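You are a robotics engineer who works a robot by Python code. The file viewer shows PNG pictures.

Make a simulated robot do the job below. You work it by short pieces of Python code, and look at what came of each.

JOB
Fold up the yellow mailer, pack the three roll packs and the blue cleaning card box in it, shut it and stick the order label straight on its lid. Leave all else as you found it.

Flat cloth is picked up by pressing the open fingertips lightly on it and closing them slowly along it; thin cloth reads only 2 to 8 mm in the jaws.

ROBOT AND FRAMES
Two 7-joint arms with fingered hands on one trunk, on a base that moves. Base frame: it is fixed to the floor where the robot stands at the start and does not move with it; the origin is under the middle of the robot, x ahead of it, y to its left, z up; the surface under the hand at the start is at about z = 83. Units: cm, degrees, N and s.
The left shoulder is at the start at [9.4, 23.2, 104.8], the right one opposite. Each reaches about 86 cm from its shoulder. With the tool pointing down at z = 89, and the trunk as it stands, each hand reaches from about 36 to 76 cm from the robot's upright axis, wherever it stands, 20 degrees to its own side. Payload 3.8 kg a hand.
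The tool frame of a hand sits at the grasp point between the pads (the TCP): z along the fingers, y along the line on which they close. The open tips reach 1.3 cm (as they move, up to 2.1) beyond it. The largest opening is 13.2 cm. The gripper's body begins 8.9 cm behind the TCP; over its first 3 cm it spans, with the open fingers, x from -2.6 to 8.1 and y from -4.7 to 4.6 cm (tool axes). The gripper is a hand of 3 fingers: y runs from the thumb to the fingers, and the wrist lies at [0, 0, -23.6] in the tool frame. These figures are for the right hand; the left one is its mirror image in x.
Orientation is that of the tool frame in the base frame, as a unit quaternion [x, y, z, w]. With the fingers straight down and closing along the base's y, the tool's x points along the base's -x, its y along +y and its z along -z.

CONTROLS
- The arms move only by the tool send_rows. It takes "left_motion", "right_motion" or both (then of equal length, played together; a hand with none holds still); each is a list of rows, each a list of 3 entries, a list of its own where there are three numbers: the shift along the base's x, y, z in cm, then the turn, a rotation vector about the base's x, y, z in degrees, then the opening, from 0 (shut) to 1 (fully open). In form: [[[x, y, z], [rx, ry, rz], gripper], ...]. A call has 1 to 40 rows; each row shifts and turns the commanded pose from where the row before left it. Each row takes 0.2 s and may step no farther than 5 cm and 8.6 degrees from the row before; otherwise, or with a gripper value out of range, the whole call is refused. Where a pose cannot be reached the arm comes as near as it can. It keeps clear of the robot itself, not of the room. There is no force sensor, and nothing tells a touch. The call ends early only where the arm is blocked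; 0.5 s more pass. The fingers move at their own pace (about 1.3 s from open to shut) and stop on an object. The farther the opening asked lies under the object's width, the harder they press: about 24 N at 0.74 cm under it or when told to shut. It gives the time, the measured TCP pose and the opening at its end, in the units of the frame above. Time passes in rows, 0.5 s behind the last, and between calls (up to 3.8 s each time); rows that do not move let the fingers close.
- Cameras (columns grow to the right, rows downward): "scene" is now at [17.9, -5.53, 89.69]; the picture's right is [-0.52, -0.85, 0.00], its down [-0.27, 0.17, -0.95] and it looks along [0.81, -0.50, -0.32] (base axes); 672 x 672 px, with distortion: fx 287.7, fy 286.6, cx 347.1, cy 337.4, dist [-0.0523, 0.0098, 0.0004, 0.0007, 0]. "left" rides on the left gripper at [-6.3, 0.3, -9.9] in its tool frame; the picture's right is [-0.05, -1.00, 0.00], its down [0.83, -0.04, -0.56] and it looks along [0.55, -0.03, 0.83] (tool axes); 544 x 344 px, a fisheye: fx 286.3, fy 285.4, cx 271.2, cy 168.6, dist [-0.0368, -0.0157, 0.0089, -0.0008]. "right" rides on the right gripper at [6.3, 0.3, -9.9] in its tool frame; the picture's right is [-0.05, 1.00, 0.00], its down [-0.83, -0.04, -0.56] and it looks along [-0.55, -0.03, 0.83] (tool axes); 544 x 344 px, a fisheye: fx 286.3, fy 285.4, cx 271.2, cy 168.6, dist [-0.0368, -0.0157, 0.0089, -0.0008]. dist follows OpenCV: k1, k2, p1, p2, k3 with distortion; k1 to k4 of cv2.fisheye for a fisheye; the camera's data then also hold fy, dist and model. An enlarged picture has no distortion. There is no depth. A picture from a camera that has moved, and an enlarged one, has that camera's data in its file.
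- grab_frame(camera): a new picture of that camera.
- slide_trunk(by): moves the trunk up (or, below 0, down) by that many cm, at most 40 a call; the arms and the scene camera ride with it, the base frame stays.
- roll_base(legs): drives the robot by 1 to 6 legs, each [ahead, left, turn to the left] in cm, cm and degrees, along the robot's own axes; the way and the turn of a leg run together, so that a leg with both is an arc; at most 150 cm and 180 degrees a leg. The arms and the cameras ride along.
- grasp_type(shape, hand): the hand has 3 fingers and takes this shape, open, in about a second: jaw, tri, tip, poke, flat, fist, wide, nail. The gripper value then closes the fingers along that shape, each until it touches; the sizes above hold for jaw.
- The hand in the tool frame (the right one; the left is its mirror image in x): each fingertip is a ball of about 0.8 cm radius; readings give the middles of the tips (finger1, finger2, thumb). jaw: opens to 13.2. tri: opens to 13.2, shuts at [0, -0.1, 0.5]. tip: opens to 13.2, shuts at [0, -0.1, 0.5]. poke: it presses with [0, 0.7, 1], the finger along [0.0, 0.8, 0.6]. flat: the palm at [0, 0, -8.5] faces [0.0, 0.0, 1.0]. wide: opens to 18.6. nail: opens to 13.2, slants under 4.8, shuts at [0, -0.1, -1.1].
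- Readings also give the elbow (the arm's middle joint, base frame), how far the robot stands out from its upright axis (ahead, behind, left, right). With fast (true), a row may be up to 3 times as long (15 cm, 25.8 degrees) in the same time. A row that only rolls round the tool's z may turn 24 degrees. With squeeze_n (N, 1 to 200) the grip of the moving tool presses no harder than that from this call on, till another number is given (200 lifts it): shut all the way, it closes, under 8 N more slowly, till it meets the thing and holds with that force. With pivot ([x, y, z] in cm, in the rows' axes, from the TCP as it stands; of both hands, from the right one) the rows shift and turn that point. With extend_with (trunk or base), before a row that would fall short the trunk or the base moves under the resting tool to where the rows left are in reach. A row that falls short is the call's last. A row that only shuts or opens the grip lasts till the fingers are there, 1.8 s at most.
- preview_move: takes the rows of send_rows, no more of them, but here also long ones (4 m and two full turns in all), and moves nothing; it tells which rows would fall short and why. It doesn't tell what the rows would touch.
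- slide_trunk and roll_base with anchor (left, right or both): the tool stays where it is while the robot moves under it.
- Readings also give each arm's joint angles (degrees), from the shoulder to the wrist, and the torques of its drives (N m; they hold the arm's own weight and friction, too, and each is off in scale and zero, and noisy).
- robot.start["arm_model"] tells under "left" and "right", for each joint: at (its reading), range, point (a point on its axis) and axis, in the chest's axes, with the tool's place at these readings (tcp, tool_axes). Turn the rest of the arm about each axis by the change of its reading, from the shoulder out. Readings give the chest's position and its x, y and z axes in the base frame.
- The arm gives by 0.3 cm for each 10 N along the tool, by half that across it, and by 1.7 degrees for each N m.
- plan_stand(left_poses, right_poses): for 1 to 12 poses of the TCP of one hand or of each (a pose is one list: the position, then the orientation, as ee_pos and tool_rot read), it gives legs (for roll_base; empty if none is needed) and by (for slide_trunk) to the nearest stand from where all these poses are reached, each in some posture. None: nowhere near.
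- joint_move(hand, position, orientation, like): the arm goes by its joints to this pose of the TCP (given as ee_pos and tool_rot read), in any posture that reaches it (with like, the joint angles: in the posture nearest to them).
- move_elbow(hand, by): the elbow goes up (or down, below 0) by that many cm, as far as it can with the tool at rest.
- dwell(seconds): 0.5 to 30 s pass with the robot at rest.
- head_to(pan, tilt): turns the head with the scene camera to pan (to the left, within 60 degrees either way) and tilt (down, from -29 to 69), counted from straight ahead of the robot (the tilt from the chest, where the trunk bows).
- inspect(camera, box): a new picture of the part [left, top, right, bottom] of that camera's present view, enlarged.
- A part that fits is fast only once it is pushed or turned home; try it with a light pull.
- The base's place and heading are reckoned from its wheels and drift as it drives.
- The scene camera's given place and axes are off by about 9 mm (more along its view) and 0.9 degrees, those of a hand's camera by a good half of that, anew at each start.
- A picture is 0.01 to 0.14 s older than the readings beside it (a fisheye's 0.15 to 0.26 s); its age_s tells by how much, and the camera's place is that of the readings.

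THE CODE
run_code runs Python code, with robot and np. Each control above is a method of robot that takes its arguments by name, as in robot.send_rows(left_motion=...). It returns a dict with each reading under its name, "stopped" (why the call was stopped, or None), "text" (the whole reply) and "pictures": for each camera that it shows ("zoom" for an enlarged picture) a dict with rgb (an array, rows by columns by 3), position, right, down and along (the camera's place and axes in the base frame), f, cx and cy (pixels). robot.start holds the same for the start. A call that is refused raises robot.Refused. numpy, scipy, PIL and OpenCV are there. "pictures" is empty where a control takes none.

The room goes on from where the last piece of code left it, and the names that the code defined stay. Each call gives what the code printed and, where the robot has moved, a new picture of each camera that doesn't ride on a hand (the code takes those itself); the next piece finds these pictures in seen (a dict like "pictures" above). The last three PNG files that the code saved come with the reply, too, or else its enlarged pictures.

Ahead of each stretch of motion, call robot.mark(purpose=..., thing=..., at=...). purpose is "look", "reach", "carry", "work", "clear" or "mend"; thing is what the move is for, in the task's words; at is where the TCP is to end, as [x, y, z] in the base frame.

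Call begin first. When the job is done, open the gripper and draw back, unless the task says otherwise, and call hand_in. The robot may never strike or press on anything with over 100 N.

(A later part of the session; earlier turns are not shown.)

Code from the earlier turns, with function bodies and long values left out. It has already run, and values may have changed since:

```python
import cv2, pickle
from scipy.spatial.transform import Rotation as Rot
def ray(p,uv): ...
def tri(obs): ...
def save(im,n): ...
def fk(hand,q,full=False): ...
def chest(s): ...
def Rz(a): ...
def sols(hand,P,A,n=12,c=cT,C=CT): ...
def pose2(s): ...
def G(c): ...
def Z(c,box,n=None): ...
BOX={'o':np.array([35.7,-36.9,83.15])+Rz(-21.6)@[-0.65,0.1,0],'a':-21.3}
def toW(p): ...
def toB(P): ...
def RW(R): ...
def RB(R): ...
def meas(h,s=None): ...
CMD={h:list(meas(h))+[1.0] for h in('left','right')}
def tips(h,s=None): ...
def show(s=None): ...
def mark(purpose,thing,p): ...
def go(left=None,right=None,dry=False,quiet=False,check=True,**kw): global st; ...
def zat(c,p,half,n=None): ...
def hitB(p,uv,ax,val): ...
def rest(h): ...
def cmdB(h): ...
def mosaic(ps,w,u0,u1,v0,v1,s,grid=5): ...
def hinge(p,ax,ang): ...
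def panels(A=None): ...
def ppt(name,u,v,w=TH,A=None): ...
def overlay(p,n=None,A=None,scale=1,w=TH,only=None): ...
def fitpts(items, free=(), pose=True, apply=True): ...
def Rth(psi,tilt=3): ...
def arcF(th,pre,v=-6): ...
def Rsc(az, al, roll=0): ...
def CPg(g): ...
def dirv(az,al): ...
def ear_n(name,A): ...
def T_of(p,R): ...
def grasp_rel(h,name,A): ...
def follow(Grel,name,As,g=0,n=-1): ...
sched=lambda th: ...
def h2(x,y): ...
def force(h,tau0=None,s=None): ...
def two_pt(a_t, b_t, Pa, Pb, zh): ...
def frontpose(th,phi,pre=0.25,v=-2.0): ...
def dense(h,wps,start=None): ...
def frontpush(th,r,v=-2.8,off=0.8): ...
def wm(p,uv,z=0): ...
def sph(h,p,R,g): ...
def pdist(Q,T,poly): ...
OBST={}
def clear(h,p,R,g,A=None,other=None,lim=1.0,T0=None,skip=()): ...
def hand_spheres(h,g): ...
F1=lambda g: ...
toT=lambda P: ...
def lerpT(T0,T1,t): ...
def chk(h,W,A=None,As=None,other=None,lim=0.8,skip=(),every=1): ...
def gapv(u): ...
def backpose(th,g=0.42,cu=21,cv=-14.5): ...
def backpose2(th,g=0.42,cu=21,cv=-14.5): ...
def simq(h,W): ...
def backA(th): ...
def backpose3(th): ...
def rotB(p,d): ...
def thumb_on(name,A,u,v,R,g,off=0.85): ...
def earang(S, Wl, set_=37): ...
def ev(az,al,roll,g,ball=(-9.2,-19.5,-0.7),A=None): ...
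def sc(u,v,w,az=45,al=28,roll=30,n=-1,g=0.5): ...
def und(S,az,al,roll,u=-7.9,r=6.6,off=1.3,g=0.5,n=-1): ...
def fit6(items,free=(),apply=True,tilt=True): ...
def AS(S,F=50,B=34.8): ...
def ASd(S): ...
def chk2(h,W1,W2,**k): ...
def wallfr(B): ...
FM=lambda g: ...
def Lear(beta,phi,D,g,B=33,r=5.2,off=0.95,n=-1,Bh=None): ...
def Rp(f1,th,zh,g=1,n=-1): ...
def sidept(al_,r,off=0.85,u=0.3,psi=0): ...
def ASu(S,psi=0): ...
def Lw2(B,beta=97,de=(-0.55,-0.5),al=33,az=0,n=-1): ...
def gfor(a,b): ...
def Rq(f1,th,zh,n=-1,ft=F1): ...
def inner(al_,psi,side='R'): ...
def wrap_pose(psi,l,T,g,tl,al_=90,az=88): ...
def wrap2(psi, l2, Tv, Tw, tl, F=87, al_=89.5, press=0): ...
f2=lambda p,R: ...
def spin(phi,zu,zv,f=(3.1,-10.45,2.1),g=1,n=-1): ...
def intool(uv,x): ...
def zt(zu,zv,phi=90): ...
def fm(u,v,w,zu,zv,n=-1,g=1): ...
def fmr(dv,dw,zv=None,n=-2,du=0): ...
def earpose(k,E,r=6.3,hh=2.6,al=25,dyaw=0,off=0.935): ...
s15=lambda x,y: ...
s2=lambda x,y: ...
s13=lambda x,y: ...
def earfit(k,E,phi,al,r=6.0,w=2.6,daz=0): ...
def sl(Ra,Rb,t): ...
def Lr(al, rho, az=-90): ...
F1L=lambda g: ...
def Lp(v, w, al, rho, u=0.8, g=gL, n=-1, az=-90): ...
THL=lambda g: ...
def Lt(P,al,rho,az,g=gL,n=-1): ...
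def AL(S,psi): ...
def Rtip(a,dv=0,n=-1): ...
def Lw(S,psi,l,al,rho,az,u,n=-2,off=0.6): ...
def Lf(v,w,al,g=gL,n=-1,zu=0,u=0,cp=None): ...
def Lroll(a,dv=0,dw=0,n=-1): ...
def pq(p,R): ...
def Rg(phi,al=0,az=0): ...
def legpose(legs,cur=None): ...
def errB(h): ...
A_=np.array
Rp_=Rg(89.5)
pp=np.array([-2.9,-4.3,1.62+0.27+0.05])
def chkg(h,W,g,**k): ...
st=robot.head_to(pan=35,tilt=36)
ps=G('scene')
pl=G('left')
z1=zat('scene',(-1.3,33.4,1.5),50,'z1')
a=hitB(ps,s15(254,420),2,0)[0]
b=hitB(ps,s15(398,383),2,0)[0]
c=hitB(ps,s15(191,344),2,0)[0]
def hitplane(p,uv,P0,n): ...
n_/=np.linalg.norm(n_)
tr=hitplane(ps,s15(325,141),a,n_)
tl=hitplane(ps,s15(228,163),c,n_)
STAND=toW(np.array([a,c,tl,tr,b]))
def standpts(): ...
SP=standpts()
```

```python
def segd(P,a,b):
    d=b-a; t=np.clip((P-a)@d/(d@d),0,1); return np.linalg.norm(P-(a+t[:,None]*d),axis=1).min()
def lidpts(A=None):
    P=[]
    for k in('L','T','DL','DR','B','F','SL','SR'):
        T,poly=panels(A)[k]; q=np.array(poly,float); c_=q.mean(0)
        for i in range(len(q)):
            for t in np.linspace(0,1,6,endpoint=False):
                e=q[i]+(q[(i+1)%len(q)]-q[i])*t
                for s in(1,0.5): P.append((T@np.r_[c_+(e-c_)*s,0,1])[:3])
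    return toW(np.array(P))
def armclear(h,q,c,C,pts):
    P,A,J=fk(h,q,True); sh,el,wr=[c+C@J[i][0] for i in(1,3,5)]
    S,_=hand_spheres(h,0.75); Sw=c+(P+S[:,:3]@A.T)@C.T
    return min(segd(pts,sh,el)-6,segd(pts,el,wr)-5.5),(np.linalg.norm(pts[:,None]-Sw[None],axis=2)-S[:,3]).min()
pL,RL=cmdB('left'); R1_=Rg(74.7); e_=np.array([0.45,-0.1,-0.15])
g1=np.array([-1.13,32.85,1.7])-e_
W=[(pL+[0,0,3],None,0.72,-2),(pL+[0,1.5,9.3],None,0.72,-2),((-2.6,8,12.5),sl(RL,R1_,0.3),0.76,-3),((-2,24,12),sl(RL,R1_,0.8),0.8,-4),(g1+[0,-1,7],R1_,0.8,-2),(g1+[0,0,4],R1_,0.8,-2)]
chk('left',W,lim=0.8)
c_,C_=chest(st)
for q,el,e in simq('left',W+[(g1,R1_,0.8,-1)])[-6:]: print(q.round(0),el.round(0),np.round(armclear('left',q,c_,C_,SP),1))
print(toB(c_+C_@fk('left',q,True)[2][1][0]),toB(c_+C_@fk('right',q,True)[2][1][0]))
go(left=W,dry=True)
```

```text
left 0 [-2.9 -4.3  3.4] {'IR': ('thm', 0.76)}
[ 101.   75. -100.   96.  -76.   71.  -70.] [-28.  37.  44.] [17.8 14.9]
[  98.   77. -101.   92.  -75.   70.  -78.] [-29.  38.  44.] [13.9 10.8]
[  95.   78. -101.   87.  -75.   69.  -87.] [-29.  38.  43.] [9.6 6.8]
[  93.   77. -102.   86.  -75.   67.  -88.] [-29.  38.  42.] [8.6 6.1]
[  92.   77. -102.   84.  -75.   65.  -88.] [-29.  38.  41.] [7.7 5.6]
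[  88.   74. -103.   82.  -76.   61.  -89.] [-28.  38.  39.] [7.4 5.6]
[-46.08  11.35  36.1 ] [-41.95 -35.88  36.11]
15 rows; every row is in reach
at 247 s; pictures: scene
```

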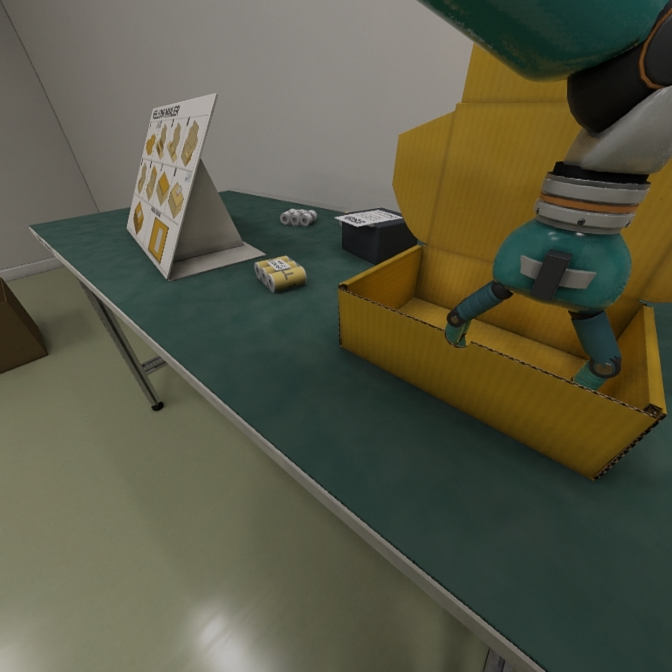

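```python
W=[(pL+[0,0,3],None,0.72,-2),(pL+[0,1.5,9.3],None,0.72,-2),((-2.8,1.5,12.2),sl(RL,R1_,0.1),0.79,-1),((-2.6,9,12.5),sl(RL,R1_,0.3),0.79,-2),((-2,24,12),sl(RL,R1_,0.8),0.79,-4),(g1+[0,-1,7],R1_,0.79,-2),(g1+[0,0,3.6],R1_,0.79,-2)]
mark('reach','first roll pack',g1)
go(left=W)
pl=G('left'); save(cv2.resize(pl['rgb'],None,fx=2,fy=2,interpolation=cv2.INTER_CUBIC),'l')
```

```text
left tcp [-1.04 33.03  5.42] err [ 0.54  0.08 -0.03] rot err [-0.3  -0.49  0.14] w 10.35 
  tips [[1.69, 38.42, 4.81], [-0.65, 39.19, 4.74], [-2.67, 27.19, 5.1]] 
  q [91.2, 75.8, -102.4, 83.2, -74.5, 64.2, -88.9] elbow [-28.23  37.93  40.77] 
  tau [14.32, 3.74, 5.44, 0.3, -0.28, -0.15, 0.01]
right tcp [ -3.85 -21.24  15.16] err [0.17 0.03 0.16] rot err [-0.03 -0.19  0.67] w 3.96 
  tips [[-5.13, -18.59, 14.61], [-2.73, -18.38, 14.81], [-3.81, -24.1, 14.78]] 
  q [85.6, 53.9, -64.2, 111.8, 88.8, -93.6, -10.6] elbow [-12.9  -50.06  36.55] 
  tau [12.97, 4.2, 5.87, -0.54, -0.1, 0.18, -0.19]
at 251 s; pictures: scene, l.png
```

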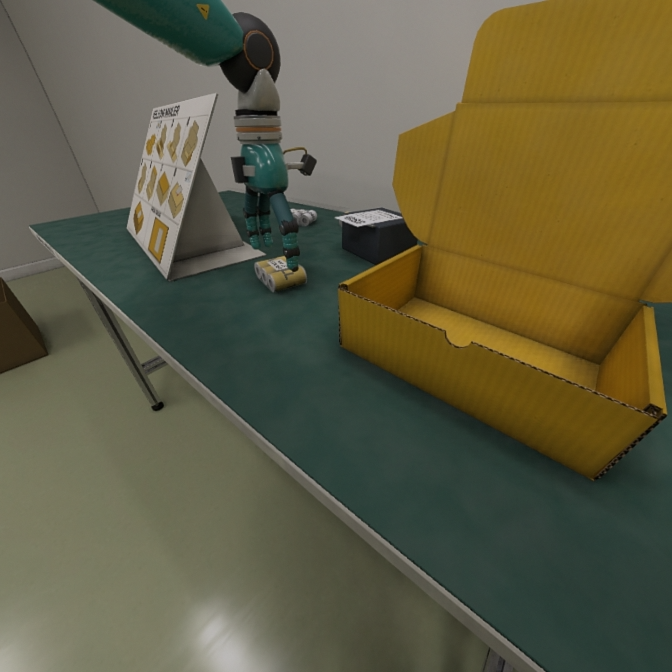

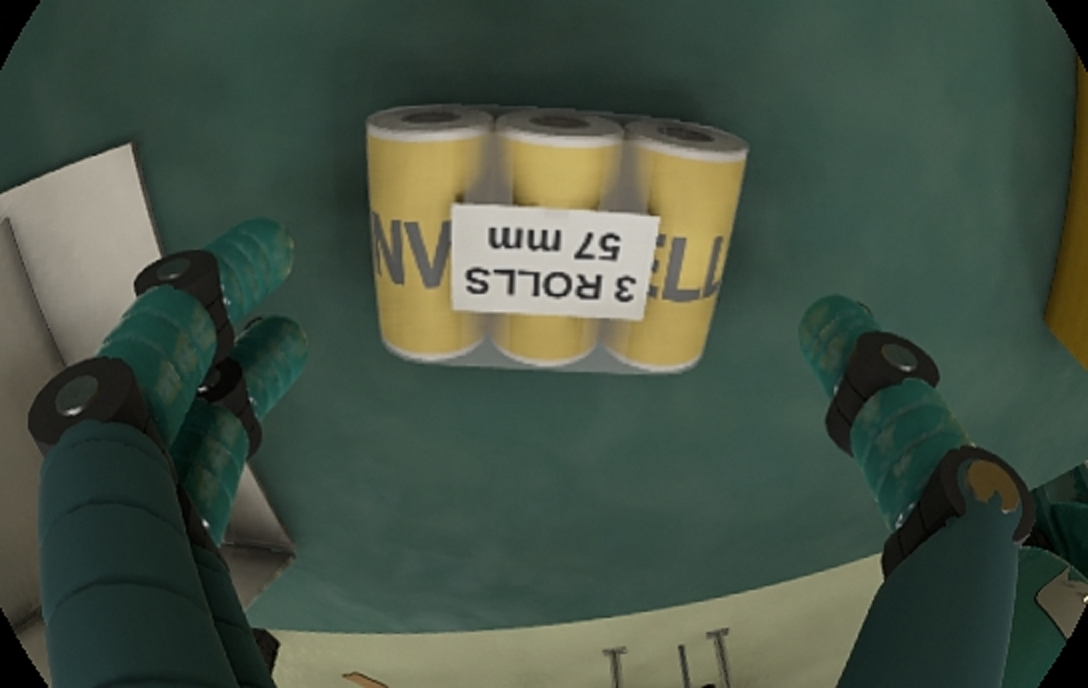

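```python
C=np.array([hitB(pl,s2(*x),2,1.45)[0] for x in((430,118),(561,122),(687,134))]); print(C.round(2),np.linalg.norm(np.diff(C,axis=0),axis=1))
lab=np.array([hitB(pl,s2(*x),2,2.92)[0] for x in((451,204),(660,216),(644,320),(451,311))]); print(lab.mean(0).round(2))
d=C[0]-C[2]; phi=np.degrees(np.arctan2(d[1],d[0])); cen=C[1]-2.85*np.array([np.sin(np.radians(phi)),-np.cos(np.radians(phi)),0]); print(phi,cen)
eL=errB('left'); print(eL)
g1=np.r_[(cen[:2]+lab.mean(0)[:2])/2,1.7]-eL; R1_=Rg(phi-0.15)
assert np.linalg.norm(g1[:2]-cmdB('left')[0][:2])<0.8
go(left=[(g1+[0,0,2.4],R1_,0.79,-2),(g1,R1_,0.79,-4)],quiet=True); print(np.round(toB(tips('left')),2))
if abs(toB(meas('left')[0])[2]-1.7)<0.3: go(left=[(None,None,0.5,-1)])
pl=G('left'); save(cv2.resize(pl['rgb'],None,fx=2,fy=2,interpolation=cv2.INTER_CUBIC),'l')
```

```text
[[ 2.49 35.16  1.45]
 [ 1.69 32.25  1.45]
 [ 0.9  29.39  1.45]] [3.01 2.97]
[-1.16 33.07  2.92]
74.61970444177507 [-1.06 33.01  1.45]
[0.29 0.01 0.  ]
[[ 1.64 38.46  0.93]
 [-0.7  39.24  0.87]
 [-2.74 27.24  1.21]]
left tcp [-1.1  33.1   1.55] err [ 0.3   0.07 -0.15] rot err [-0.19 -0.48  0.27] w 7.85 
  tips [[1.39, 37.23, 0.95], [-1.0, 37.91, 1.08], [-2.37, 28.16, 1.19]] 
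  q [87.1, 73.2, -102.5, 80.9, -75.5, 60.4, -89.3] elbow [-27.6   37.88  38.96] 
  tau [15.27, 4.74, 5.83, 0.13, -0.17, -0.04, -0.03]
right tcp [ -3.95 -21.2   15.05] err [0.07 0.07 0.05] rot err [-0.03 -0.19  0.67] w 3.96 
  tips [[-5.23, -18.55, 14.5], [-2.83, -18.34, 14.7], [-3.91, -24.06, 14.67]] 
  q [85.6, 53.9, -64.3, 111.8, 88.8, -93.5, -10.6] elbow [-12.89 -49.72  36.45] 
  tau [13.03, 4.61, 6.27, -0.53, -0.03, 0.03, -0.17]
at 254 s; pictures: scene, l.png
```

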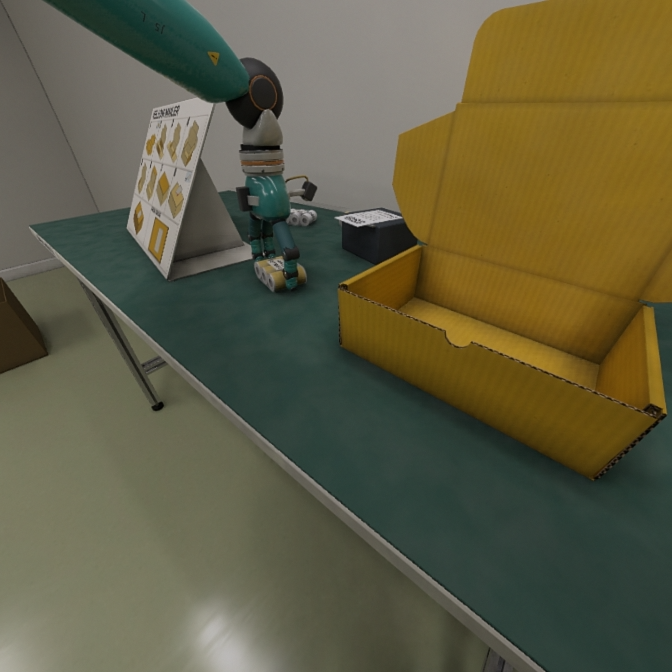

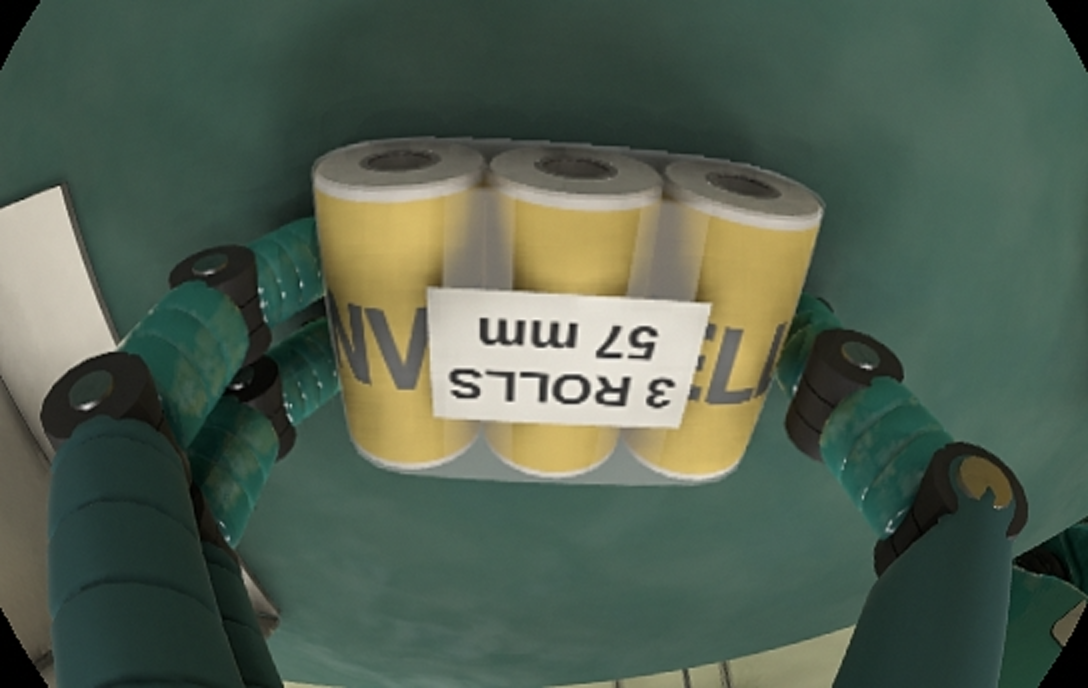

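```python
pL,RL=cmdB('left'); Rp_=Rg(0)
pp=np.array([-0.2,6.9,1.7+0.27])
W=[(pL+[0,-0.3,3],None,0.5,-2),(pL+[0,-4,8.5],sl(RL,Rp_,0.2),0.5,-2),((-1,19,12),sl(RL,Rp_,0.6),0.5,-4),((-0.3,9,11.8),Rp_,0.5,-4),(pp+[0,0,7],Rp_,0.5,-2),(pp+[0,0,1.5],Rp_,0.5,-3)]
OBST.pop('pack1',None)
s_=CMD['left'][2]; CMD['left'][2]=0.7; chkg('left',W+[(pp,Rp_,0,-2)],0.7,lim=1.0); CMD['left'][2]=s_
assert go(left=W+[(pp,Rp_,0.5,-2)],dry=True)
mark('carry','first roll pack',pp)
go(left=W)
pl=G('left'); overlay(pl,'l',scale=2)
```

```text
left 18 [-0.2  6.9  2. ] {'table': ('f1tip', 0.67), 'base': ('f1tip', 0.4)}
19 rows; every row is in reach
left tcp [0.28 6.85 3.4 ] err [ 0.48 -0.05 -0.07] rot err [-0.16 -0.04  0.08] w 7.85 
  tips [[4.92, 5.54, 2.8], [4.95, 8.03, 2.94], [-4.82, 6.77, 3.03]] 
  q [94.7, 49.6, -97.3, 91.1, -83.6, 66.2, -126.2] elbow [-17.72  27.59  38.76] 
  tau [17.88, 4.83, 6.25, 1.0, -0.28, -0.09, 0.01]
right tcp [ -3.95 -21.2   15.06] err [0.07 0.07 0.06] rot err [-0.03 -0.19  0.67] w 3.96 
  tips [[-5.23, -18.55, 14.51], [-2.83, -18.34, 14.71], [-3.91, -24.06, 14.68]] 
  q [85.4, 53.8, -64.4, 111.6, 88.8, -93.4, -10.8] elbow [-13.12 -49.71  36.78] 
  tau [12.96, 5.2, 6.26, -0.18, -0.04, 0.03, -0.17]
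at 257 s; pictures: scene, l.png
```

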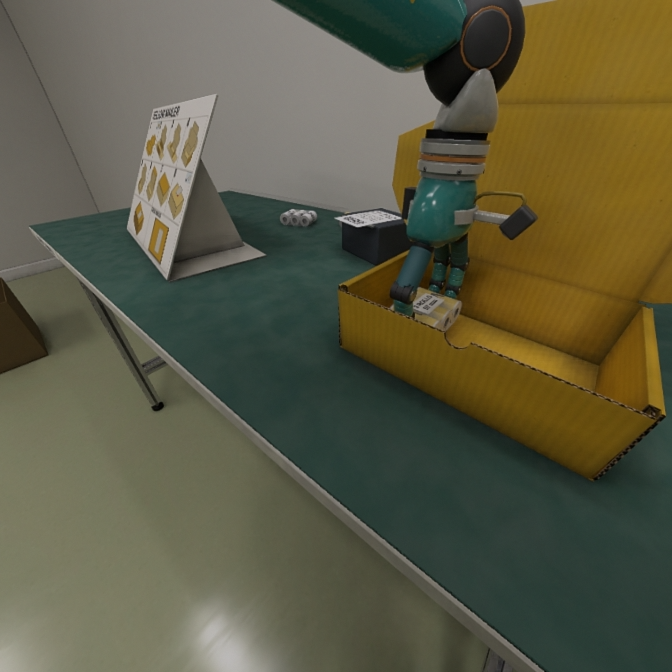

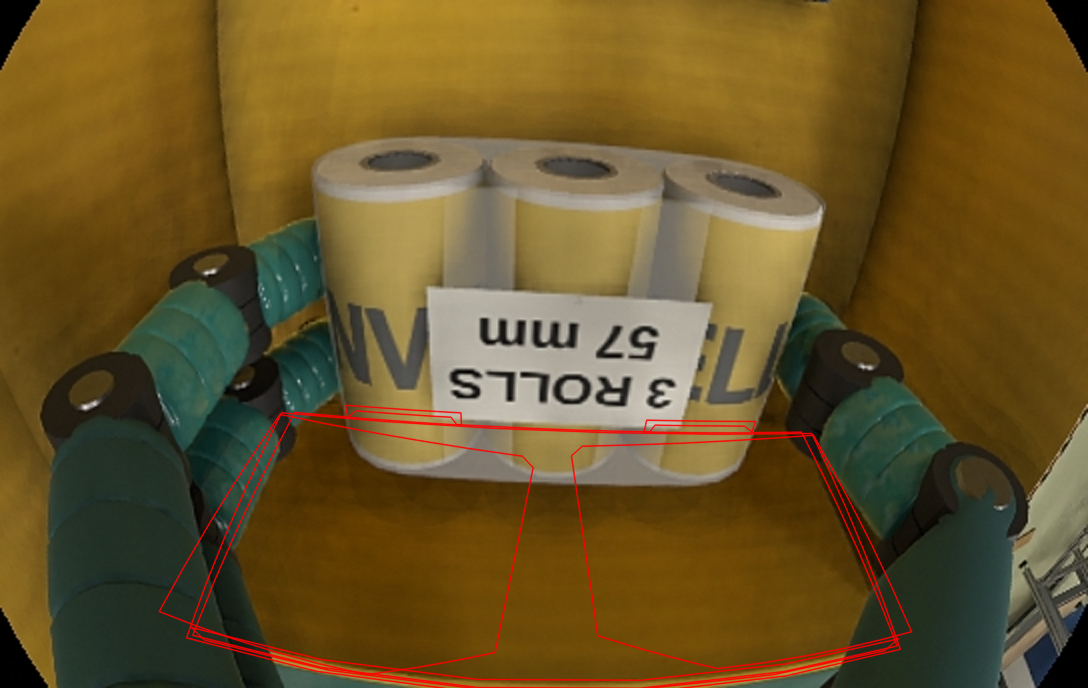

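```python
go(left=[(pp+[0,0,-0.15],Rp_,0.5,-2),(None,None,0.77,-1)],quiet=True)
pl=G('left'); save(cv2.resize(pl['rgb'],None,fx=2,fy=2,interpolation=cv2.INTER_CUBIC),'l')
c0_,C0_=chest(st); b0=pose2(st)
def chest_at(u,v,hd):
    P=toW((u,v,0)); da=hd+BOX['a']-b0[2]; R=Rz(da)
    return np.r_[P[:2],0]+R@(c0_-np.r_[b0[:2],0]),R@C0_
LP=lidpts()
def best(h,p,R,c,C,n=10,pts=None):
    out=[]
    for q,el,m in sols(h,toW(p),RW(R),n=n,c=c,C=C):
        s=armclear(h,q,c,C,SP); l=armclear(h,q,c,C,LP)
        out.append((round(min(s),1),round(l[0],1),round(m),q.round(0),toB(el).round(0)))
    return out
P2=(27.6,59.9,1.8)
for (u,v,hd) in((-46,30,45),(-46,26,55),(-44,30,55),(-44,26,45),(-44,22,60),(-42,26,55)):
    c,C=chest_at(u,v,hd)
    for al in(20,30):
        o=best('right',P2,Rg(123,al,33),c,C)
        o=[x for x in o if x[4][2]>22]
        print((u,v,hd),al,'sh',toB(c+C@fk('right',np.zeros(7),True)[2][1][0]).round(0),len(o),max(o,key=lambda x:min(x[0],x[1])) if o else None)
```

```text
(-46, 30, 45) 20 sh [-29.  13.  35.] 0 None
(-46, 30, 45) 30 sh [-29.  13.  35.] 6 (np.float64(3.1), np.float64(11.4), 33, array([ 70.,  29., -31.,  35.,  37., -62., -65.]), array([-1., 30., 25.]))
(-46, 26, 55) 20 sh [-26.  12.  35.] 0 None
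(-46, 26, 55) 30 sh [-26.  12.  35.] 7 (np.float64(5.6), np.float64(7.4), 42, array([  70.,   46.,  -58.,   45., -122.,   57.,  130.]), array([ 3., 28., 27.]))
(-44, 30, 55) 20 sh [-24.  16.  35.] 4 (np.float64(7.6), np.float64(11.7), 48, array([ 83.,  54., -93.,  50.,  92., -53., -50.]), array([ 7., 31., 34.]))
(-44, 30, 55) 30 sh [-24.  16.  35.] 6 (np.float64(7.7), np.float64(8.4), 62, array([ 77.,  59., -85.,  65.,  70., -49., -33.]), array([ 8., 27., 33.]))
(-44, 26, 45) 20 sh [-27.   9.  35.] 0 None
(-44, 26, 45) 30 sh [-27.   9.  35.] 6 (np.float64(2.6), np.float64(12.8), 19, array([ 83.,  26., -75.,  21.,  75., -50., -60.]), array([-1., 31., 29.]))
(-44, 22, 60) 20 sh [-23.  10.  35.] 3 (np.float64(4.0), np.float64(12.5), 19, array([ 79.,  40., -71.,  21., -98.,  60., 117.]), array([ 2., 33., 30.]))
(-44, 22, 60) 30 sh [-23.  10.  35.] 5 (np.float64(6.7), np.float64(9.5), 47, array([ 82.,  52., -94.,  49.,  81., -46., -37.]), array([ 6., 28., 33.]))
(-42, 26, 55) 20 sh [-22.  12.  35.] 4 (np.float64(7.4), np.float64(13.3), 36, array([  90.,   45., -111.,   43.,  109.,  -49.,  -52.]), array([ 6., 32., 35.]))
(-42, 26, 55) 30 sh [-22.  12.  35.] 4 (np.float64(8.2), np.float64(6.3), 58, array([ 76.,  53., -79.,  60.,  66., -53., -33.]), array([ 9., 26., 31.]))
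at 259 s; pictures: scene, l.png
```

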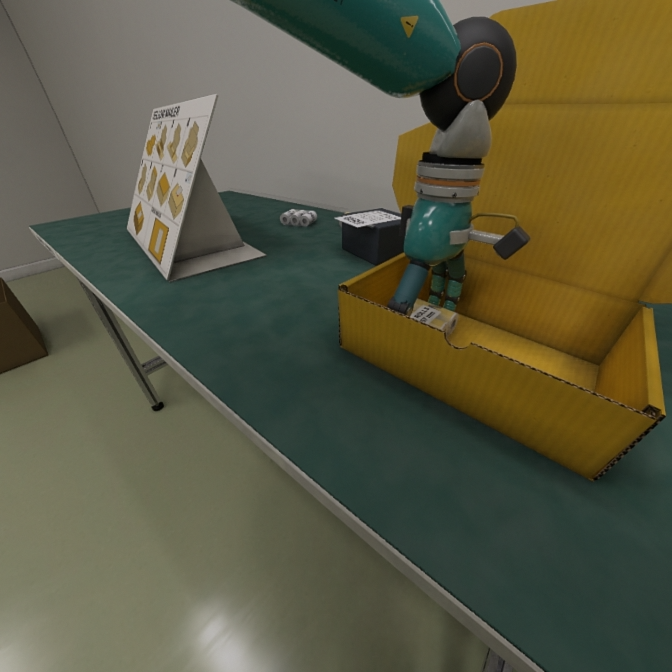

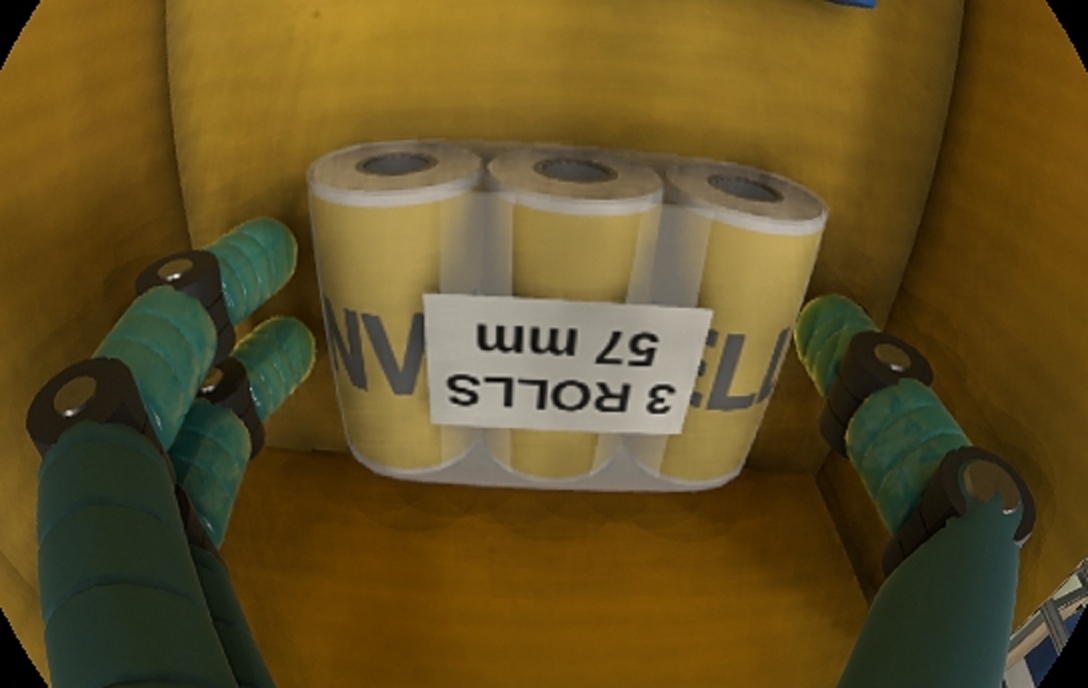

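```python
pL,RL=cmdB('left'); pR,RR=cmdB('right')
Rk=Rg(80,8,10)
WL=[(pL+[0,0,3],None,0.77,-2),(pL+[-0.5,0.5,10],None,0.77,-2),((-4,10,14),sl(RL,Rk,0.2),0.3,-2),((-12,18,16),sl(RL,Rk,0.6),0.3,-4),((-20,24,16),Rk,0.3,-4)]
chk('left',WL,lim=0.8); go(left=WL,dry=True)
for q,el,e in simq('left',WL)[-1:]: print(q.round(0),el.round(0),e)
P3=(33.8,46.8,1.8)
for (u,v,hd) in((-44,30,55),(-44,34,45),(-43,34,40),(-42,36,35),(-45,32,50),(-40,38,30)):
    c,C=chest_at(u,v,hd); print((u,v,hd),'sh',toB(c+C@fk('right',np.zeros(7),True)[2][1][0]).round(0))
    for nm_,p,R in(('P2',P2,Rg(123,25,33)),('P3',P3,Rg(100,25,10)),('back',(4.3,-4.3,2),Rg(90,25,0)),('blue',(-2.3,-4.3,3.4),Rg(90,25,0))):
        o=[x for x in best('right',p,R,c,C,n=8) if x[4][2]>22]
        print('   ',nm_,len(o),max(o,key=lambda x:min(x[0],x[1],x[2]/3)) if o else None)
```

```text
14 rows; every row is in reach
[ 106.  109. -100.  142.  -87.   72.  -52.] [-46.  42.  46.] 0.000989066789295984
(-44, 30, 55) sh [-24.  16.  35.]
    P2 3 (np.float64(7.8), np.float64(12.5), 44, array([  87.,   56., -103.,   59.,   90.,  -45.,  -41.]), array([ 7., 30., 36.]))
    P3 3 (np.float64(14.6), np.float64(4.2), 56, array([ 68.,  69., -75.,  65.,  71., -59., -25.]), array([ 9., 21., 32.]))
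    back 4 (np.float64(33.1), np.float64(9.4), 10, array([-43., 130., -65., 134., 126.,  52., -65.]), array([ 3.,  8., 49.]))
    blue 2 (np.float64(31.9), np.float64(11.5), 3, array([  38.,  137., -141.,  141.,  -56.,  -37.,   85.]), array([-8., -3., 54.]))
(-44, 34, 45) sh [-27.  17.  35.]
    P2 2 (np.float64(5.2), np.float64(20.4), 2, array([ 103.,   37., -145.,   51.,  140.,  -29.,  -62.]), array([ 2., 36., 39.]))
    P3 3 (np.float64(13.4), np.float64(6.0), 24, array([  75.,   59.,  -79.,   58., -107.,   58.,  148.]), array([ 7., 22., 32.]))
    back 6 (np.float64(35.0), np.float64(10.1), 15, array([-21., 132., -72., 129., 125.,  35., -72.]), array([-3.,  3., 52.]))
    blue 5 (np.float64(27.9), np.float64(6.1), 9, array([ 94.,  73., 137., 135., 122.,  79., -59.]), array([ 6., 13., 41.]))
(-43, 34, 40) sh [-27.  15.  35.]
    P2 6 (np.float64(5.0), np.float64(15.8), 26, array([  96.,   35., -121.,   44.,  114.,  -39.,  -55.]), array([ 3., 33., 36.]))
    P3 3 (np.float64(13.0), np.float64(4.8), 27, array([  74.,   50.,  -71.,   52., -113.,   61.,  145.]), array([ 6., 22., 30.]))
    back 6 (np.float64(33.9), np.float64(10.1), 8, array([  71.,  139., -130.,  130.,   26.,  -19.,    0.]), array([-19., -12.,  49.]))
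    blue 4 (np.float64(21.5), np.float64(3.8), 6, array([  78.,   47.,  137.,  138.,  -50., -100.,  136.]), array([ 6., 19., 30.]))
(-42, 36, 35) sh [-28.  16.  35.]
    P2 5 (np.float64(5.1), np.float64(10.3), 42, array([ 82.,  33., -77.,  44.,  74., -56., -55.]), array([ 3., 30., 30.]))
    P3 5 (np.float64(1.1), np.float64(19.5), 11, array([100.,   5., 136.,  51.,  77.,  42.,  80.]), array([-4., 41., 34.]))
    back 3 (np.float64(33.8), np.float64(10.1), 6, array([  84.,  141., -133.,  128.,   45.,  -24.,  -25.]), array([-23., -13.,  46.]))
    blue 7 (np.float64(34.2), np.float64(11.5), 6, array([  47.,  138., -119.,  138.,  -20.,  -18.,   44.]), array([-20.,  -8.,  54.]))
(-45, 32, 50) sh [-26.  17.  35.]
    P2 2 (np.float64(5.5), np.float64(7.9), 43, array([ 61.,  39., -29.,  51.,  41., -72., -61.]), array([ 3., 30., 23.]))
    P3 5 (np.float64(13.3), np.float64(7.8), 53, array([ 80.,  63., -94.,  58.,  82., -51., -29.]), array([ 7., 23., 34.]))
    back 2 (np.float64(33.8), np.float64(10.1), 12, array([-47., 135., -57., 130., 124.,  48., -60.]), array([ 1.,  8., 50.]))
    blue 2 (np.float64(36.2), np.float64(11.5), 3, array([-63.,  17.,  53., 139.,  56., -68., -69.]), array([-41., -12.,  25.]))
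(-40, 38, 30) sh [-28.  17.  35.]
    P2 3 (np.float64(5.7), np.float64(10.5), 43, array([  86.,   31.,  -86.,   48., -101.,   53.,  129.]), array([ 4., 30., 31.]))
    P3 3 (np.float64(12.9), np.float64(6.7), 52, array([ 84.,  44., -88.,  54.,  76., -56., -33.]), array([ 6., 23., 32.]))
    back 4 (np.float64(36.0), np.float64(10.1), 7, array([-38., 140., -45., 127., -55., -33., 110.]), array([-5.,  3., 52.]))
    blue 4 (np.float64(26.0), np.float64(4.4), 9, array([ 94.,  52., 137., 135., -56., -85., 126.]), array([ 6., 15., 38.]))
at 259 s; pictures: scene
```

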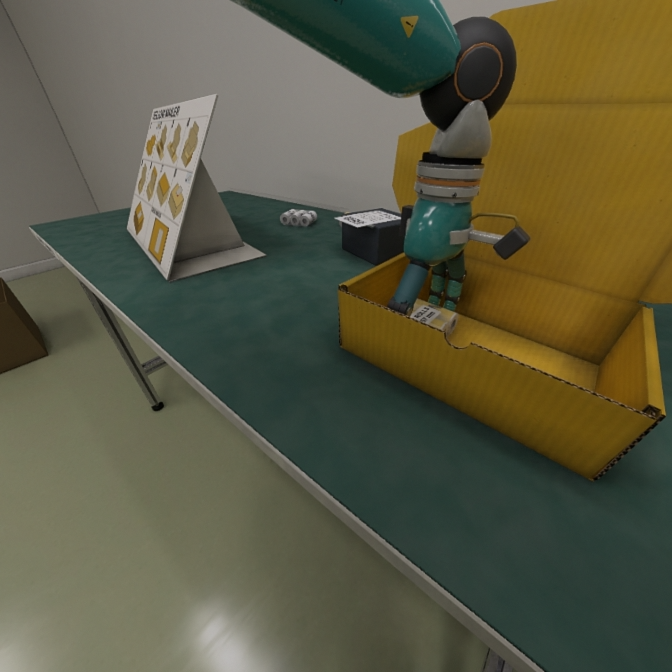

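```python
def mapper(u,v,hd):
    bB=toB(np.r_[pose2(st)[:2],83.15]); h0=pose2(st)[2]-BOX['a']; R=Rz(h0-hd)
    return lambda p,Rt:(np.r_[bB[:2],0]+R@(np.array(p,float)-[u,v,0]),R@Rt)
def longrows(h,W):
    P0,R0,_=CMD[h]; out=[]
    for p,R in W:
        P,Rw=toW(p),RW(R); out.append([[float(x) for x in P-P0],[float(x) for x in np.degrees(Rot.from_matrix(Rw@R0.T).as_rotvec())],0.7]); P0,R0=P,Rw
    return out
def rnd(al,azp):
    Rp2=Rg(123,al,33); Rp3=Rg(100,al,10); Rpl=Rg(90+azp,al,azp)
    return [((0,27,16),Rg(100,15,10)),((28,44,13),Rp3),(P3,Rp3),((28,44,13),Rp3),((2,26,14),Rp3),((-1,8,13),Rpl),((3,-4.3,12),Rpl),((4.3,-4.3,2),Rpl),((3,-4.3,12),Rpl),((0,27,15),Rp3),((20,46,13),Rp2),(P2,Rp2),((20,46,13),Rp2),((0,26,14),Rp3),((-2.3,-4.3,13),Rpl),((-2.3,-4.3,3.4),Rpl)]
for stn in((-45,32,50),(-44,34,45),(-42,36,35),(-40,38,30)):
    m=mapper(*stn)
    for al,azp in((22,0),(28,0)):
        t=robot.preview_move(right_motion=longrows('right',[m(*w) for w in rnd(al,azp)]))['text']
        print(stn,al,t.split('\n')[0][:420])
```

```text
(-45, 32, 50) 22 right hand would fall short: row 1, 5, 6, 7, 8, 9, 10, 12, 13, 14, 15, 16 (row 1: joint 4 at its end (1 is at the shoulder); short by 9.1 cm and 12.0 degrees; another posture of the arm reaches the last pose; with extend_with the robot looks for a place from which the rows are in reach)
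(-45, 32, 50) 28 right hand would fall short: row 1, 5, 6, 7, 8, 9, 10, 11, 12, 13, 14, 15, 16 (row 1: joint 4 at its end (1 is at the shoulder); short by 9.1 cm and 12.0 degrees; another posture of the arm reaches the last pose; with extend_with the robot looks for a place from which the rows are in reach)
(-44, 34, 45) 22 right hand would fall short: row 1, 5, 6, 7, 8, 9, 10, 11, 12, 13, 14, 15, 16 (row 1: joint 4 at its end (1 is at the shoulder); short by 7.4 cm and 8.0 degrees; another posture of the arm reaches the last pose; with extend_with the robot looks for a place from which the rows are in reach)
(-44, 34, 45) 28 right hand would fall short: row 1, 5, 6, 7, 8, 9, 10, 11, 12, 13, 14, 15, 16 (row 1: joint 4 at its end (1 is at the shoulder); short by 7.4 cm and 8.0 degrees; another posture of the arm reaches the last pose; with extend_with the robot looks for a place from which the rows are in reach)
(-42, 36, 35) 22 right hand would fall short: row 1, 5, 6, 7, 10, 11, 12, 13, 14, 15, 16 (row 1: joint 4 at its end (1 is at the shoulder); short by 3.9 cm and 4.0 degrees; another posture of the arm reaches the last pose; with extend_with the robot looks for a place from which the rows are in reach)
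(-42, 36, 35) 28 right hand would fall short: row 1, 5, 6, 7, 8, 10, 11, 12, 13, 14, 15, 16 (row 1: joint 4 at its end (1 is at the shoulder); short by 3.9 cm and 4.0 degrees; another posture of the arm reaches the last pose; with extend_with the robot looks for a place from which the rows are in reach)
(-40, 38, 30) 22 right hand would fall short: row 1, 5, 6, 7, 8, 10, 11, 12, 13, 14, 15, 16 (row 1: joint 4, 6 at its end (1 is at the shoulder); short by 3.5 cm and 3.0 degrees; another posture of the arm reaches the last pose; with extend_with the robot looks for a place from which the rows are in reach)
(-40, 38, 30) 28 right hand would fall short: row 1, 5, 6, 7, 8, 9, 10, 11, 14, 15, 16 (row 1: joint 4, 6 at its end (1 is at the shoulder); short by 3.5 cm and 3.0 degrees; another posture of the arm reaches the last pose; with extend_with the robot looks for a place from which the rows are in reach)
at 259 s; pictures: scene
```

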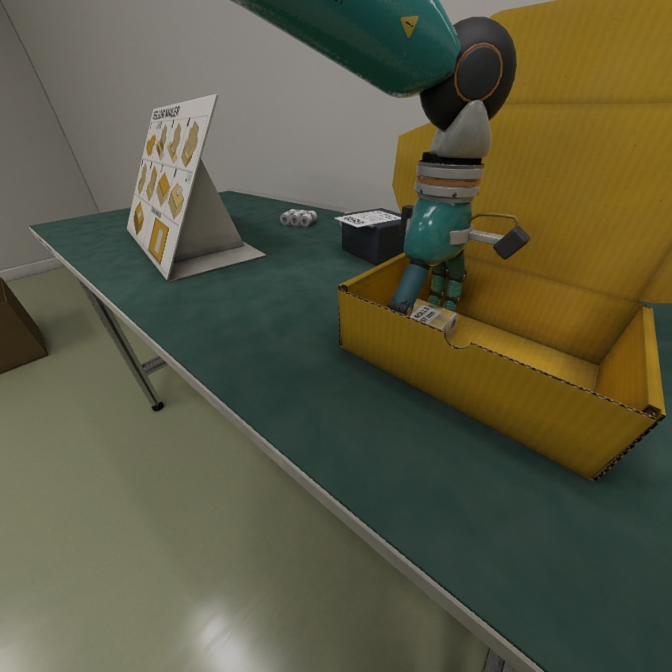

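```python
def rnd(al,azp,pl_=(4.3,-4.3,2)):
    Rp2=Rg(123,al,33); Rp3=Rg(100,al,10); Rpl=Rg(90+azp,al,azp); pl_=np.array(pl_)
    return [((3,27,14),Rg(100)),((28,44,13),Rp3),(P3,Rp3),((28,44,13),Rp3),((10,31,13),Rg(95,5,10)),((3,18,13),Rg(90)),((3,4,12.5),Rg(90+azp*0.7,5,azp)),(pl_*[1,1,0]+[0,0,11],Rpl),(pl_,Rpl),(pl_*[1,1,0]+[0,0,11],Rpl),((3,4,12.5),Rg(90+azp*0.7,5,azp)),((3,20,13),Rg(100)),((18,42,13),Rg(115,15,33)),(P2,Rp2),((20,46,13),Rp2),((4,27,14),Rg(100))]
for stn in((-45,32,50),(-44,32,50),(-44,34,45),(-42,36,35),(-40,38,30)):
    m=mapper(*stn)
    for al,azp,pl_ in((24,0,(4.3,-4.3,2)),(24,90,(-1.5,-3,3.3))):
        t=robot.preview_move(right_motion=longrows('right',[m(*w) for w in rnd(al,azp,pl_)]))['text']
        print(stn,azp,t.split('\n')[0][:200])
```

```text
(-45, 32, 50) 0 right hand would fall short: row 7, 8, 9, 10, 11, 12 (row 7: joint 2 at its end (1 is at the shoulder); short by 5.6 cm and 2.0 degrees; another posture of the arm reaches the last pose; with extend_w
(-45, 32, 50) 90 right hand would fall short: row 7, 8, 9, 10, 11, 12 (row 7: joint 2 at its end (1 is at the shoulder); short by 5.3 cm and 24.0 degrees; another posture of the arm reaches the last pose; with extend_
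(-44, 32, 50) 0 right hand would fall short: row 7, 8, 9, 10, 11, 12 (row 7: joint 2 at its end (1 is at the shoulder); short by 6.6 cm and 3.0 degrees; another posture of the arm reaches the last pose; with extend_w
(-44, 32, 50) 90 right hand would fall short: row 7, 8, 9, 10, 11, 12 (row 7: joint 2 at its end (1 is at the shoulder); short by 6.6 cm and 29.0 degrees; another posture of the arm reaches the last pose; with extend_
(-44, 34, 45) 0 right hand would fall short: row 7, 8, 9, 10, 11, 12, 13 (row 7: joint 2 at its end (1 is at the shoulder); short by 2.5 cm and 1.0 degrees; another posture of the arm reaches the last pose; with exte
(-44, 34, 45) 90 right hand would fall short: row 7, 8, 9, 10, 11, 12 (row 7: joint 2 at its end (1 is at the shoulder); short by 0.9 cm and 4.0 degrees; another posture of the arm reaches the last pose; with extend_w
(-42, 36, 35) 0 right hand would fall short: row 8, 10, 11 (row 8: joint 2 at its end (1 is at the shoulder); short by 1.9 cm and 4.0 degrees; another posture of the arm reaches the last pose; with extend_with the ro
(-42, 36, 35) 90 right hand would fall short: row 8, 9, 10, 11 (row 8: joint 2, 7 at its end (1 is at the shoulder); short by 2.5 cm and 9.0 degrees; another posture of the arm reaches the last pose; with extend_with 
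(-40, 38, 30) 0 every row is in reach
(-40, 38, 30) 90 right hand would fall short: row 8, 9, 10 (row 8: joint 2, 7 at its end (1 is at the shoulder); short by 1.9 cm and 7.0 degrees; another posture of the arm reaches the last pose; with extend_with the
at 259 s; pictures: scene
```

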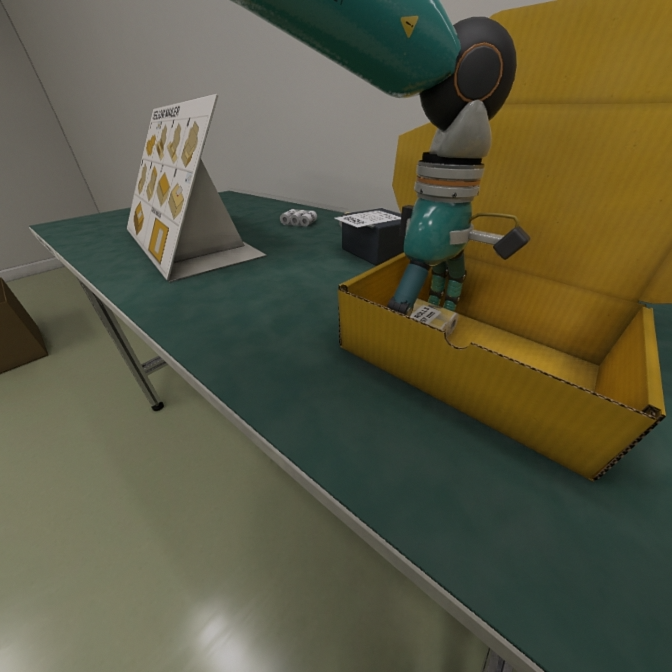

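```python
m=mapper(-41,37,30); pk,Rk_=m((3,27,14.5),Rg(100)); print(pk)
WR=[(pk,Rk_,0.79,-7)]
mark('clear','first roll pack (both hands draw back for the drive)',WL[-1][0])
go(left=WL[:4],right=WR,quiet=True)
pA=G('left')
go(left=WL[4:])
pB=G('left'); save(cv2.resize(pA['rgb'],None,fx=2,fy=2,interpolation=cv2.INTER_CUBIC),'l0'); save(cv2.resize(pB['rgb'],None,fx=2,fy=2,interpolation=cv2.INTER_CUBIC),'l')
pr=G('right'); save(cv2.resize(pr['rgb'],None,fx=2,fy=2,interpolation=cv2.INTER_CUBIC),'r'); print(st['stands out'])
```

```text
[-11.02 -40.    14.5 ]
left tcp [-19.57  24.03  16.01] err [0.43 0.03 0.01] rot err [-0.02 -0.39  0.17] w 3.9 
  tips [[-17.86, 26.49, 15.86], [-20.24, 26.88, 15.43], [-20.06, 21.16, 15.54]] 
  q [102.6, 108.0, -97.0, 140.9, -87.9, 71.0, -51.8] elbow [-45.31  42.22  46.11] 
  tau [6.09, -0.08, 5.29, 0.61, -0.43, -0.1, 0.02]
right tcp [-11.14 -39.69  14.49] err [-0.12  0.32 -0.01] rot err [ 0.25 -0.21  0.3 ] w 10.48 
  tips [[-10.76, -33.6, 13.95], [-8.44, -34.19, 14.01], [-12.71, -45.65, 14.01]] 
  q [68.6, 90.5, -57.4, 130.2, 96.5, -84.5, -13.5] elbow [-27.92 -64.72  40.57] 
  tau [8.81, 6.07, 5.29, -0.57, -0.05, -0.05, -0.14]
[38.3, 28.0, 62.0, 60.6]
at 263 s; pictures: scene, l0.png, l.png, r.png
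```

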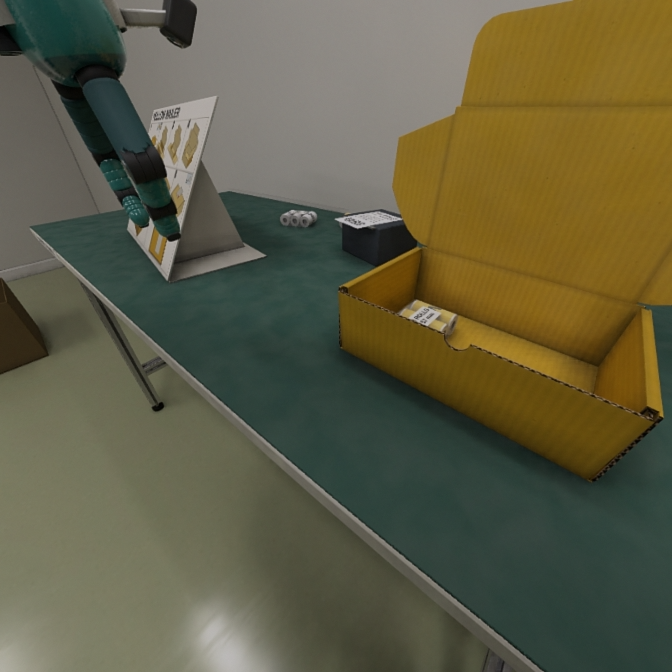

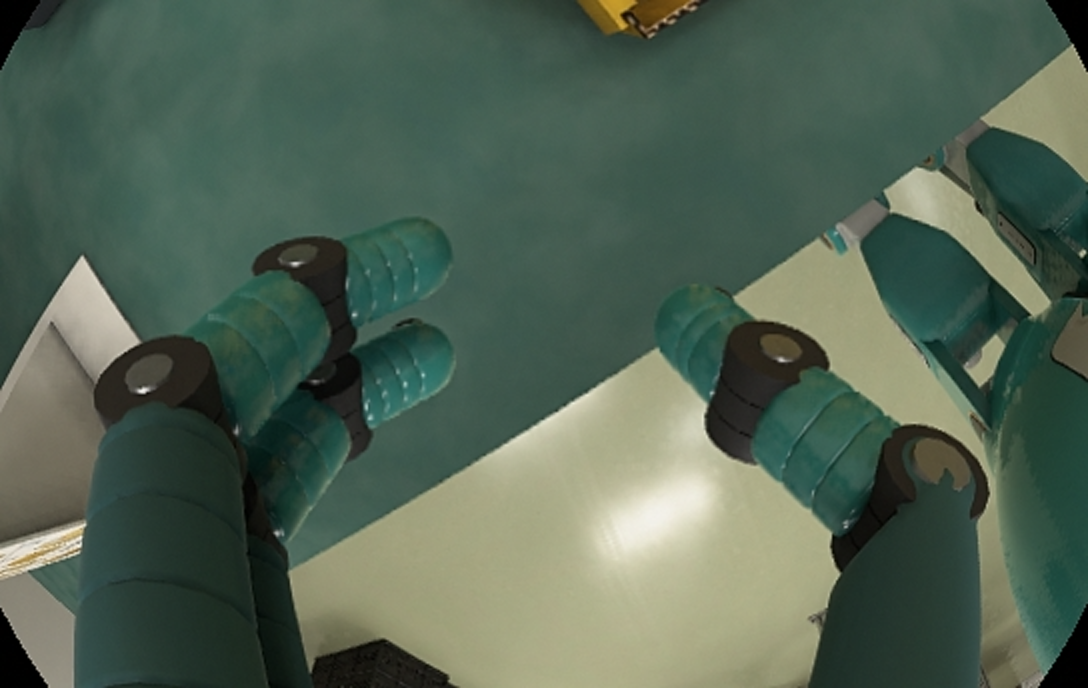

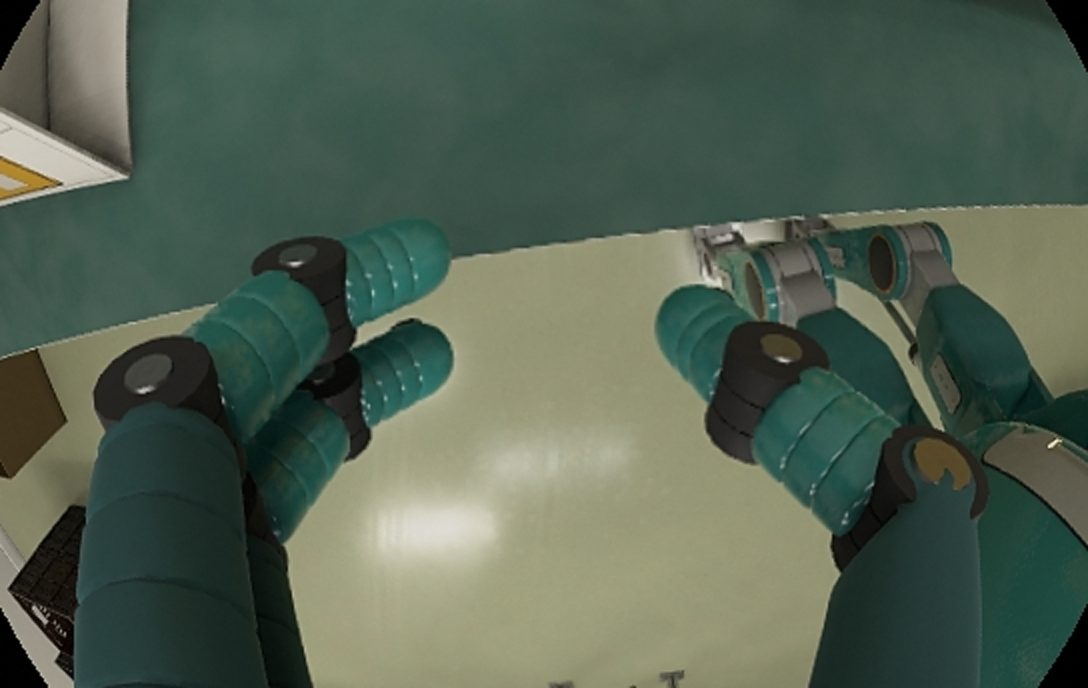

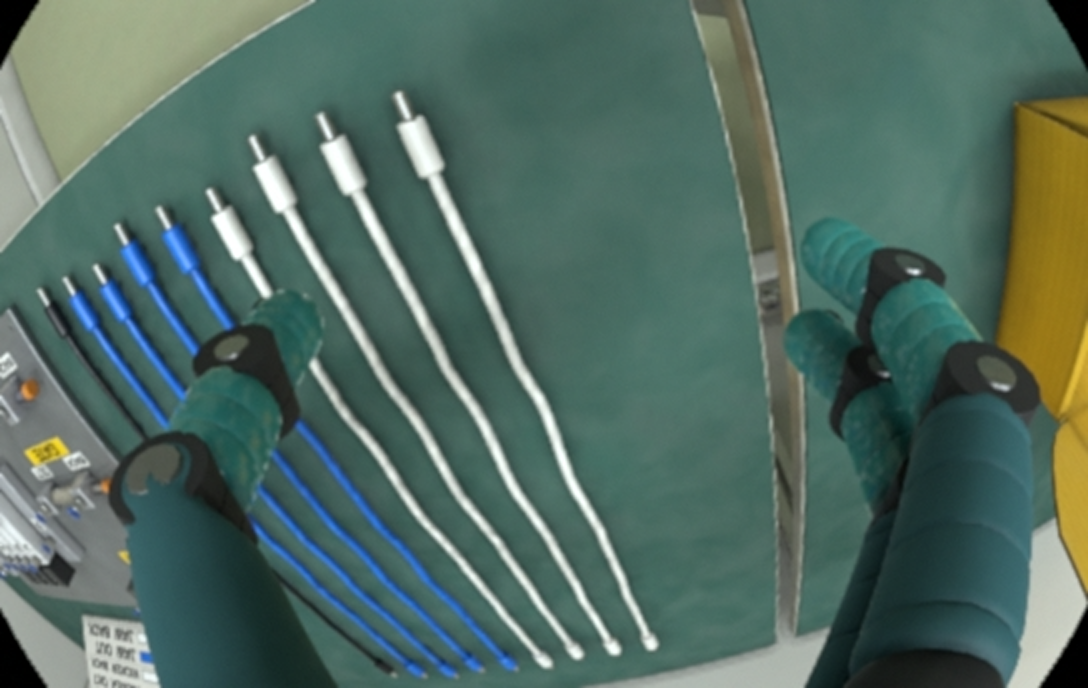

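```python
bB=toB(np.r_[pose2(st)[:2],83.15]); h0=pose2(st)[2]-BOX['a']
def rel(P): return (Rz(-h0)@(toB(P)-bB)).round(1)
for nm_,a_,b_ in(('thigh L top',(890,213),(835,307)),('plate R thigh',(1015,237),(944,383)),('belly corner',(1052,358),(984,458)),('belly corner2',(1078,308),(1015,426)),('thigh R top',(990,127),(960,284))):
    X,res=tri([(pA,s2(*a_)),(pB,s2(*b_))]); print(nm_,rel(X),res)
# silhouette rays of the trunk at table height and above
for p_,pts in((pA,((1000,430),(1000,520),(1020,600),(1030,320),(1055,297))),(pB,((965,435),(1010,422),(1050,430),(1087,450)))):
    for x in pts: print(x,[rel(toW(hitB(p_,s2(*x),2,w)[0])).tolist() for w in(-4,0,6)])
print('crate',hitB(pB,s2(85,505),2,-83.15).round(0),hitB(pA,s2(385,640),2,-83.15).round(0),'bin',hitB(pB,s2(67,422),2,-83.15).round(0))
print('edge',[hitB(pB,s2(*x),2,0)[0].round(1).tolist() for x in((5,356),(200,304),(470,256),(690,229),(1000,205))])
za=Z('left',[420,180,544,320],'z1')
```

```text
thigh L top [  7.9   8.2 -26.7] [0.2, 0.2]
plate R thigh [  2.6  -0.8 -16. ] [0.1, 0.1]
belly corner [11.9 10.9  4.7] [0.07, 0.07]
belly corner2 [12.3  7.1  3.5] [0.22, 0.22]
thigh R top [  9.4  -7.8 -23.9] [0.21, 0.21]
(1000, 430) [[-3.4, 13.1, -4.0], [2.6, 14.5, 0.0], [11.7, 16.7, 6.0]]
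(1000, 520) [[-18.8, 15.6, -4.0], [-10.7, 16.7, 0.0], [1.6, 18.3, 6.0]]
(1020, 600) [[-49.4, 14.9, -4.0], [-37.1, 16.1, 0.0], [-18.7, 17.9, 6.0]]
(1030, 320) [[5.7, 7.1, -4.0], [10.5, 9.3, 0.0], [17.7, 12.7, 6.0]]
(1055, 297) [[5.5, 3.7, -4.0], [10.3, 6.4, 0.0], [17.6, 10.5, 6.0]]
(965, 435) [[6.1, 5.3, -4.0], [9.9, 9.1, 0.0], [15.6, 14.6, 6.0]]
(1010, 422) [[5.8, -0.3, -4.0], [9.7, 4.1, 0.0], [15.5, 10.9, 6.0]]
(1050, 430) [[2.9, -7.4, -4.0], [7.1, -2.0, 0.0], [13.5, 6.1, 6.0]]
(1087, 450) [[-2.6, -17.0, -4.0], [2.4, -10.3, 0.0], [9.9, -0.2, 6.0]]
crate [[-124.  226.  -83.]] [[-122.  193.  -83.]] bin [[-84. 205. -83.]]
edge [[-24.8, 73.0, 0.0], [-23.4, 45.5, 0.0], [-22.8, 28.9, 0.0], [-22.4, 18.4, 0.0], [-21.4, -1.4, 0.0]]
at 263 s; pictures: z1.png
```

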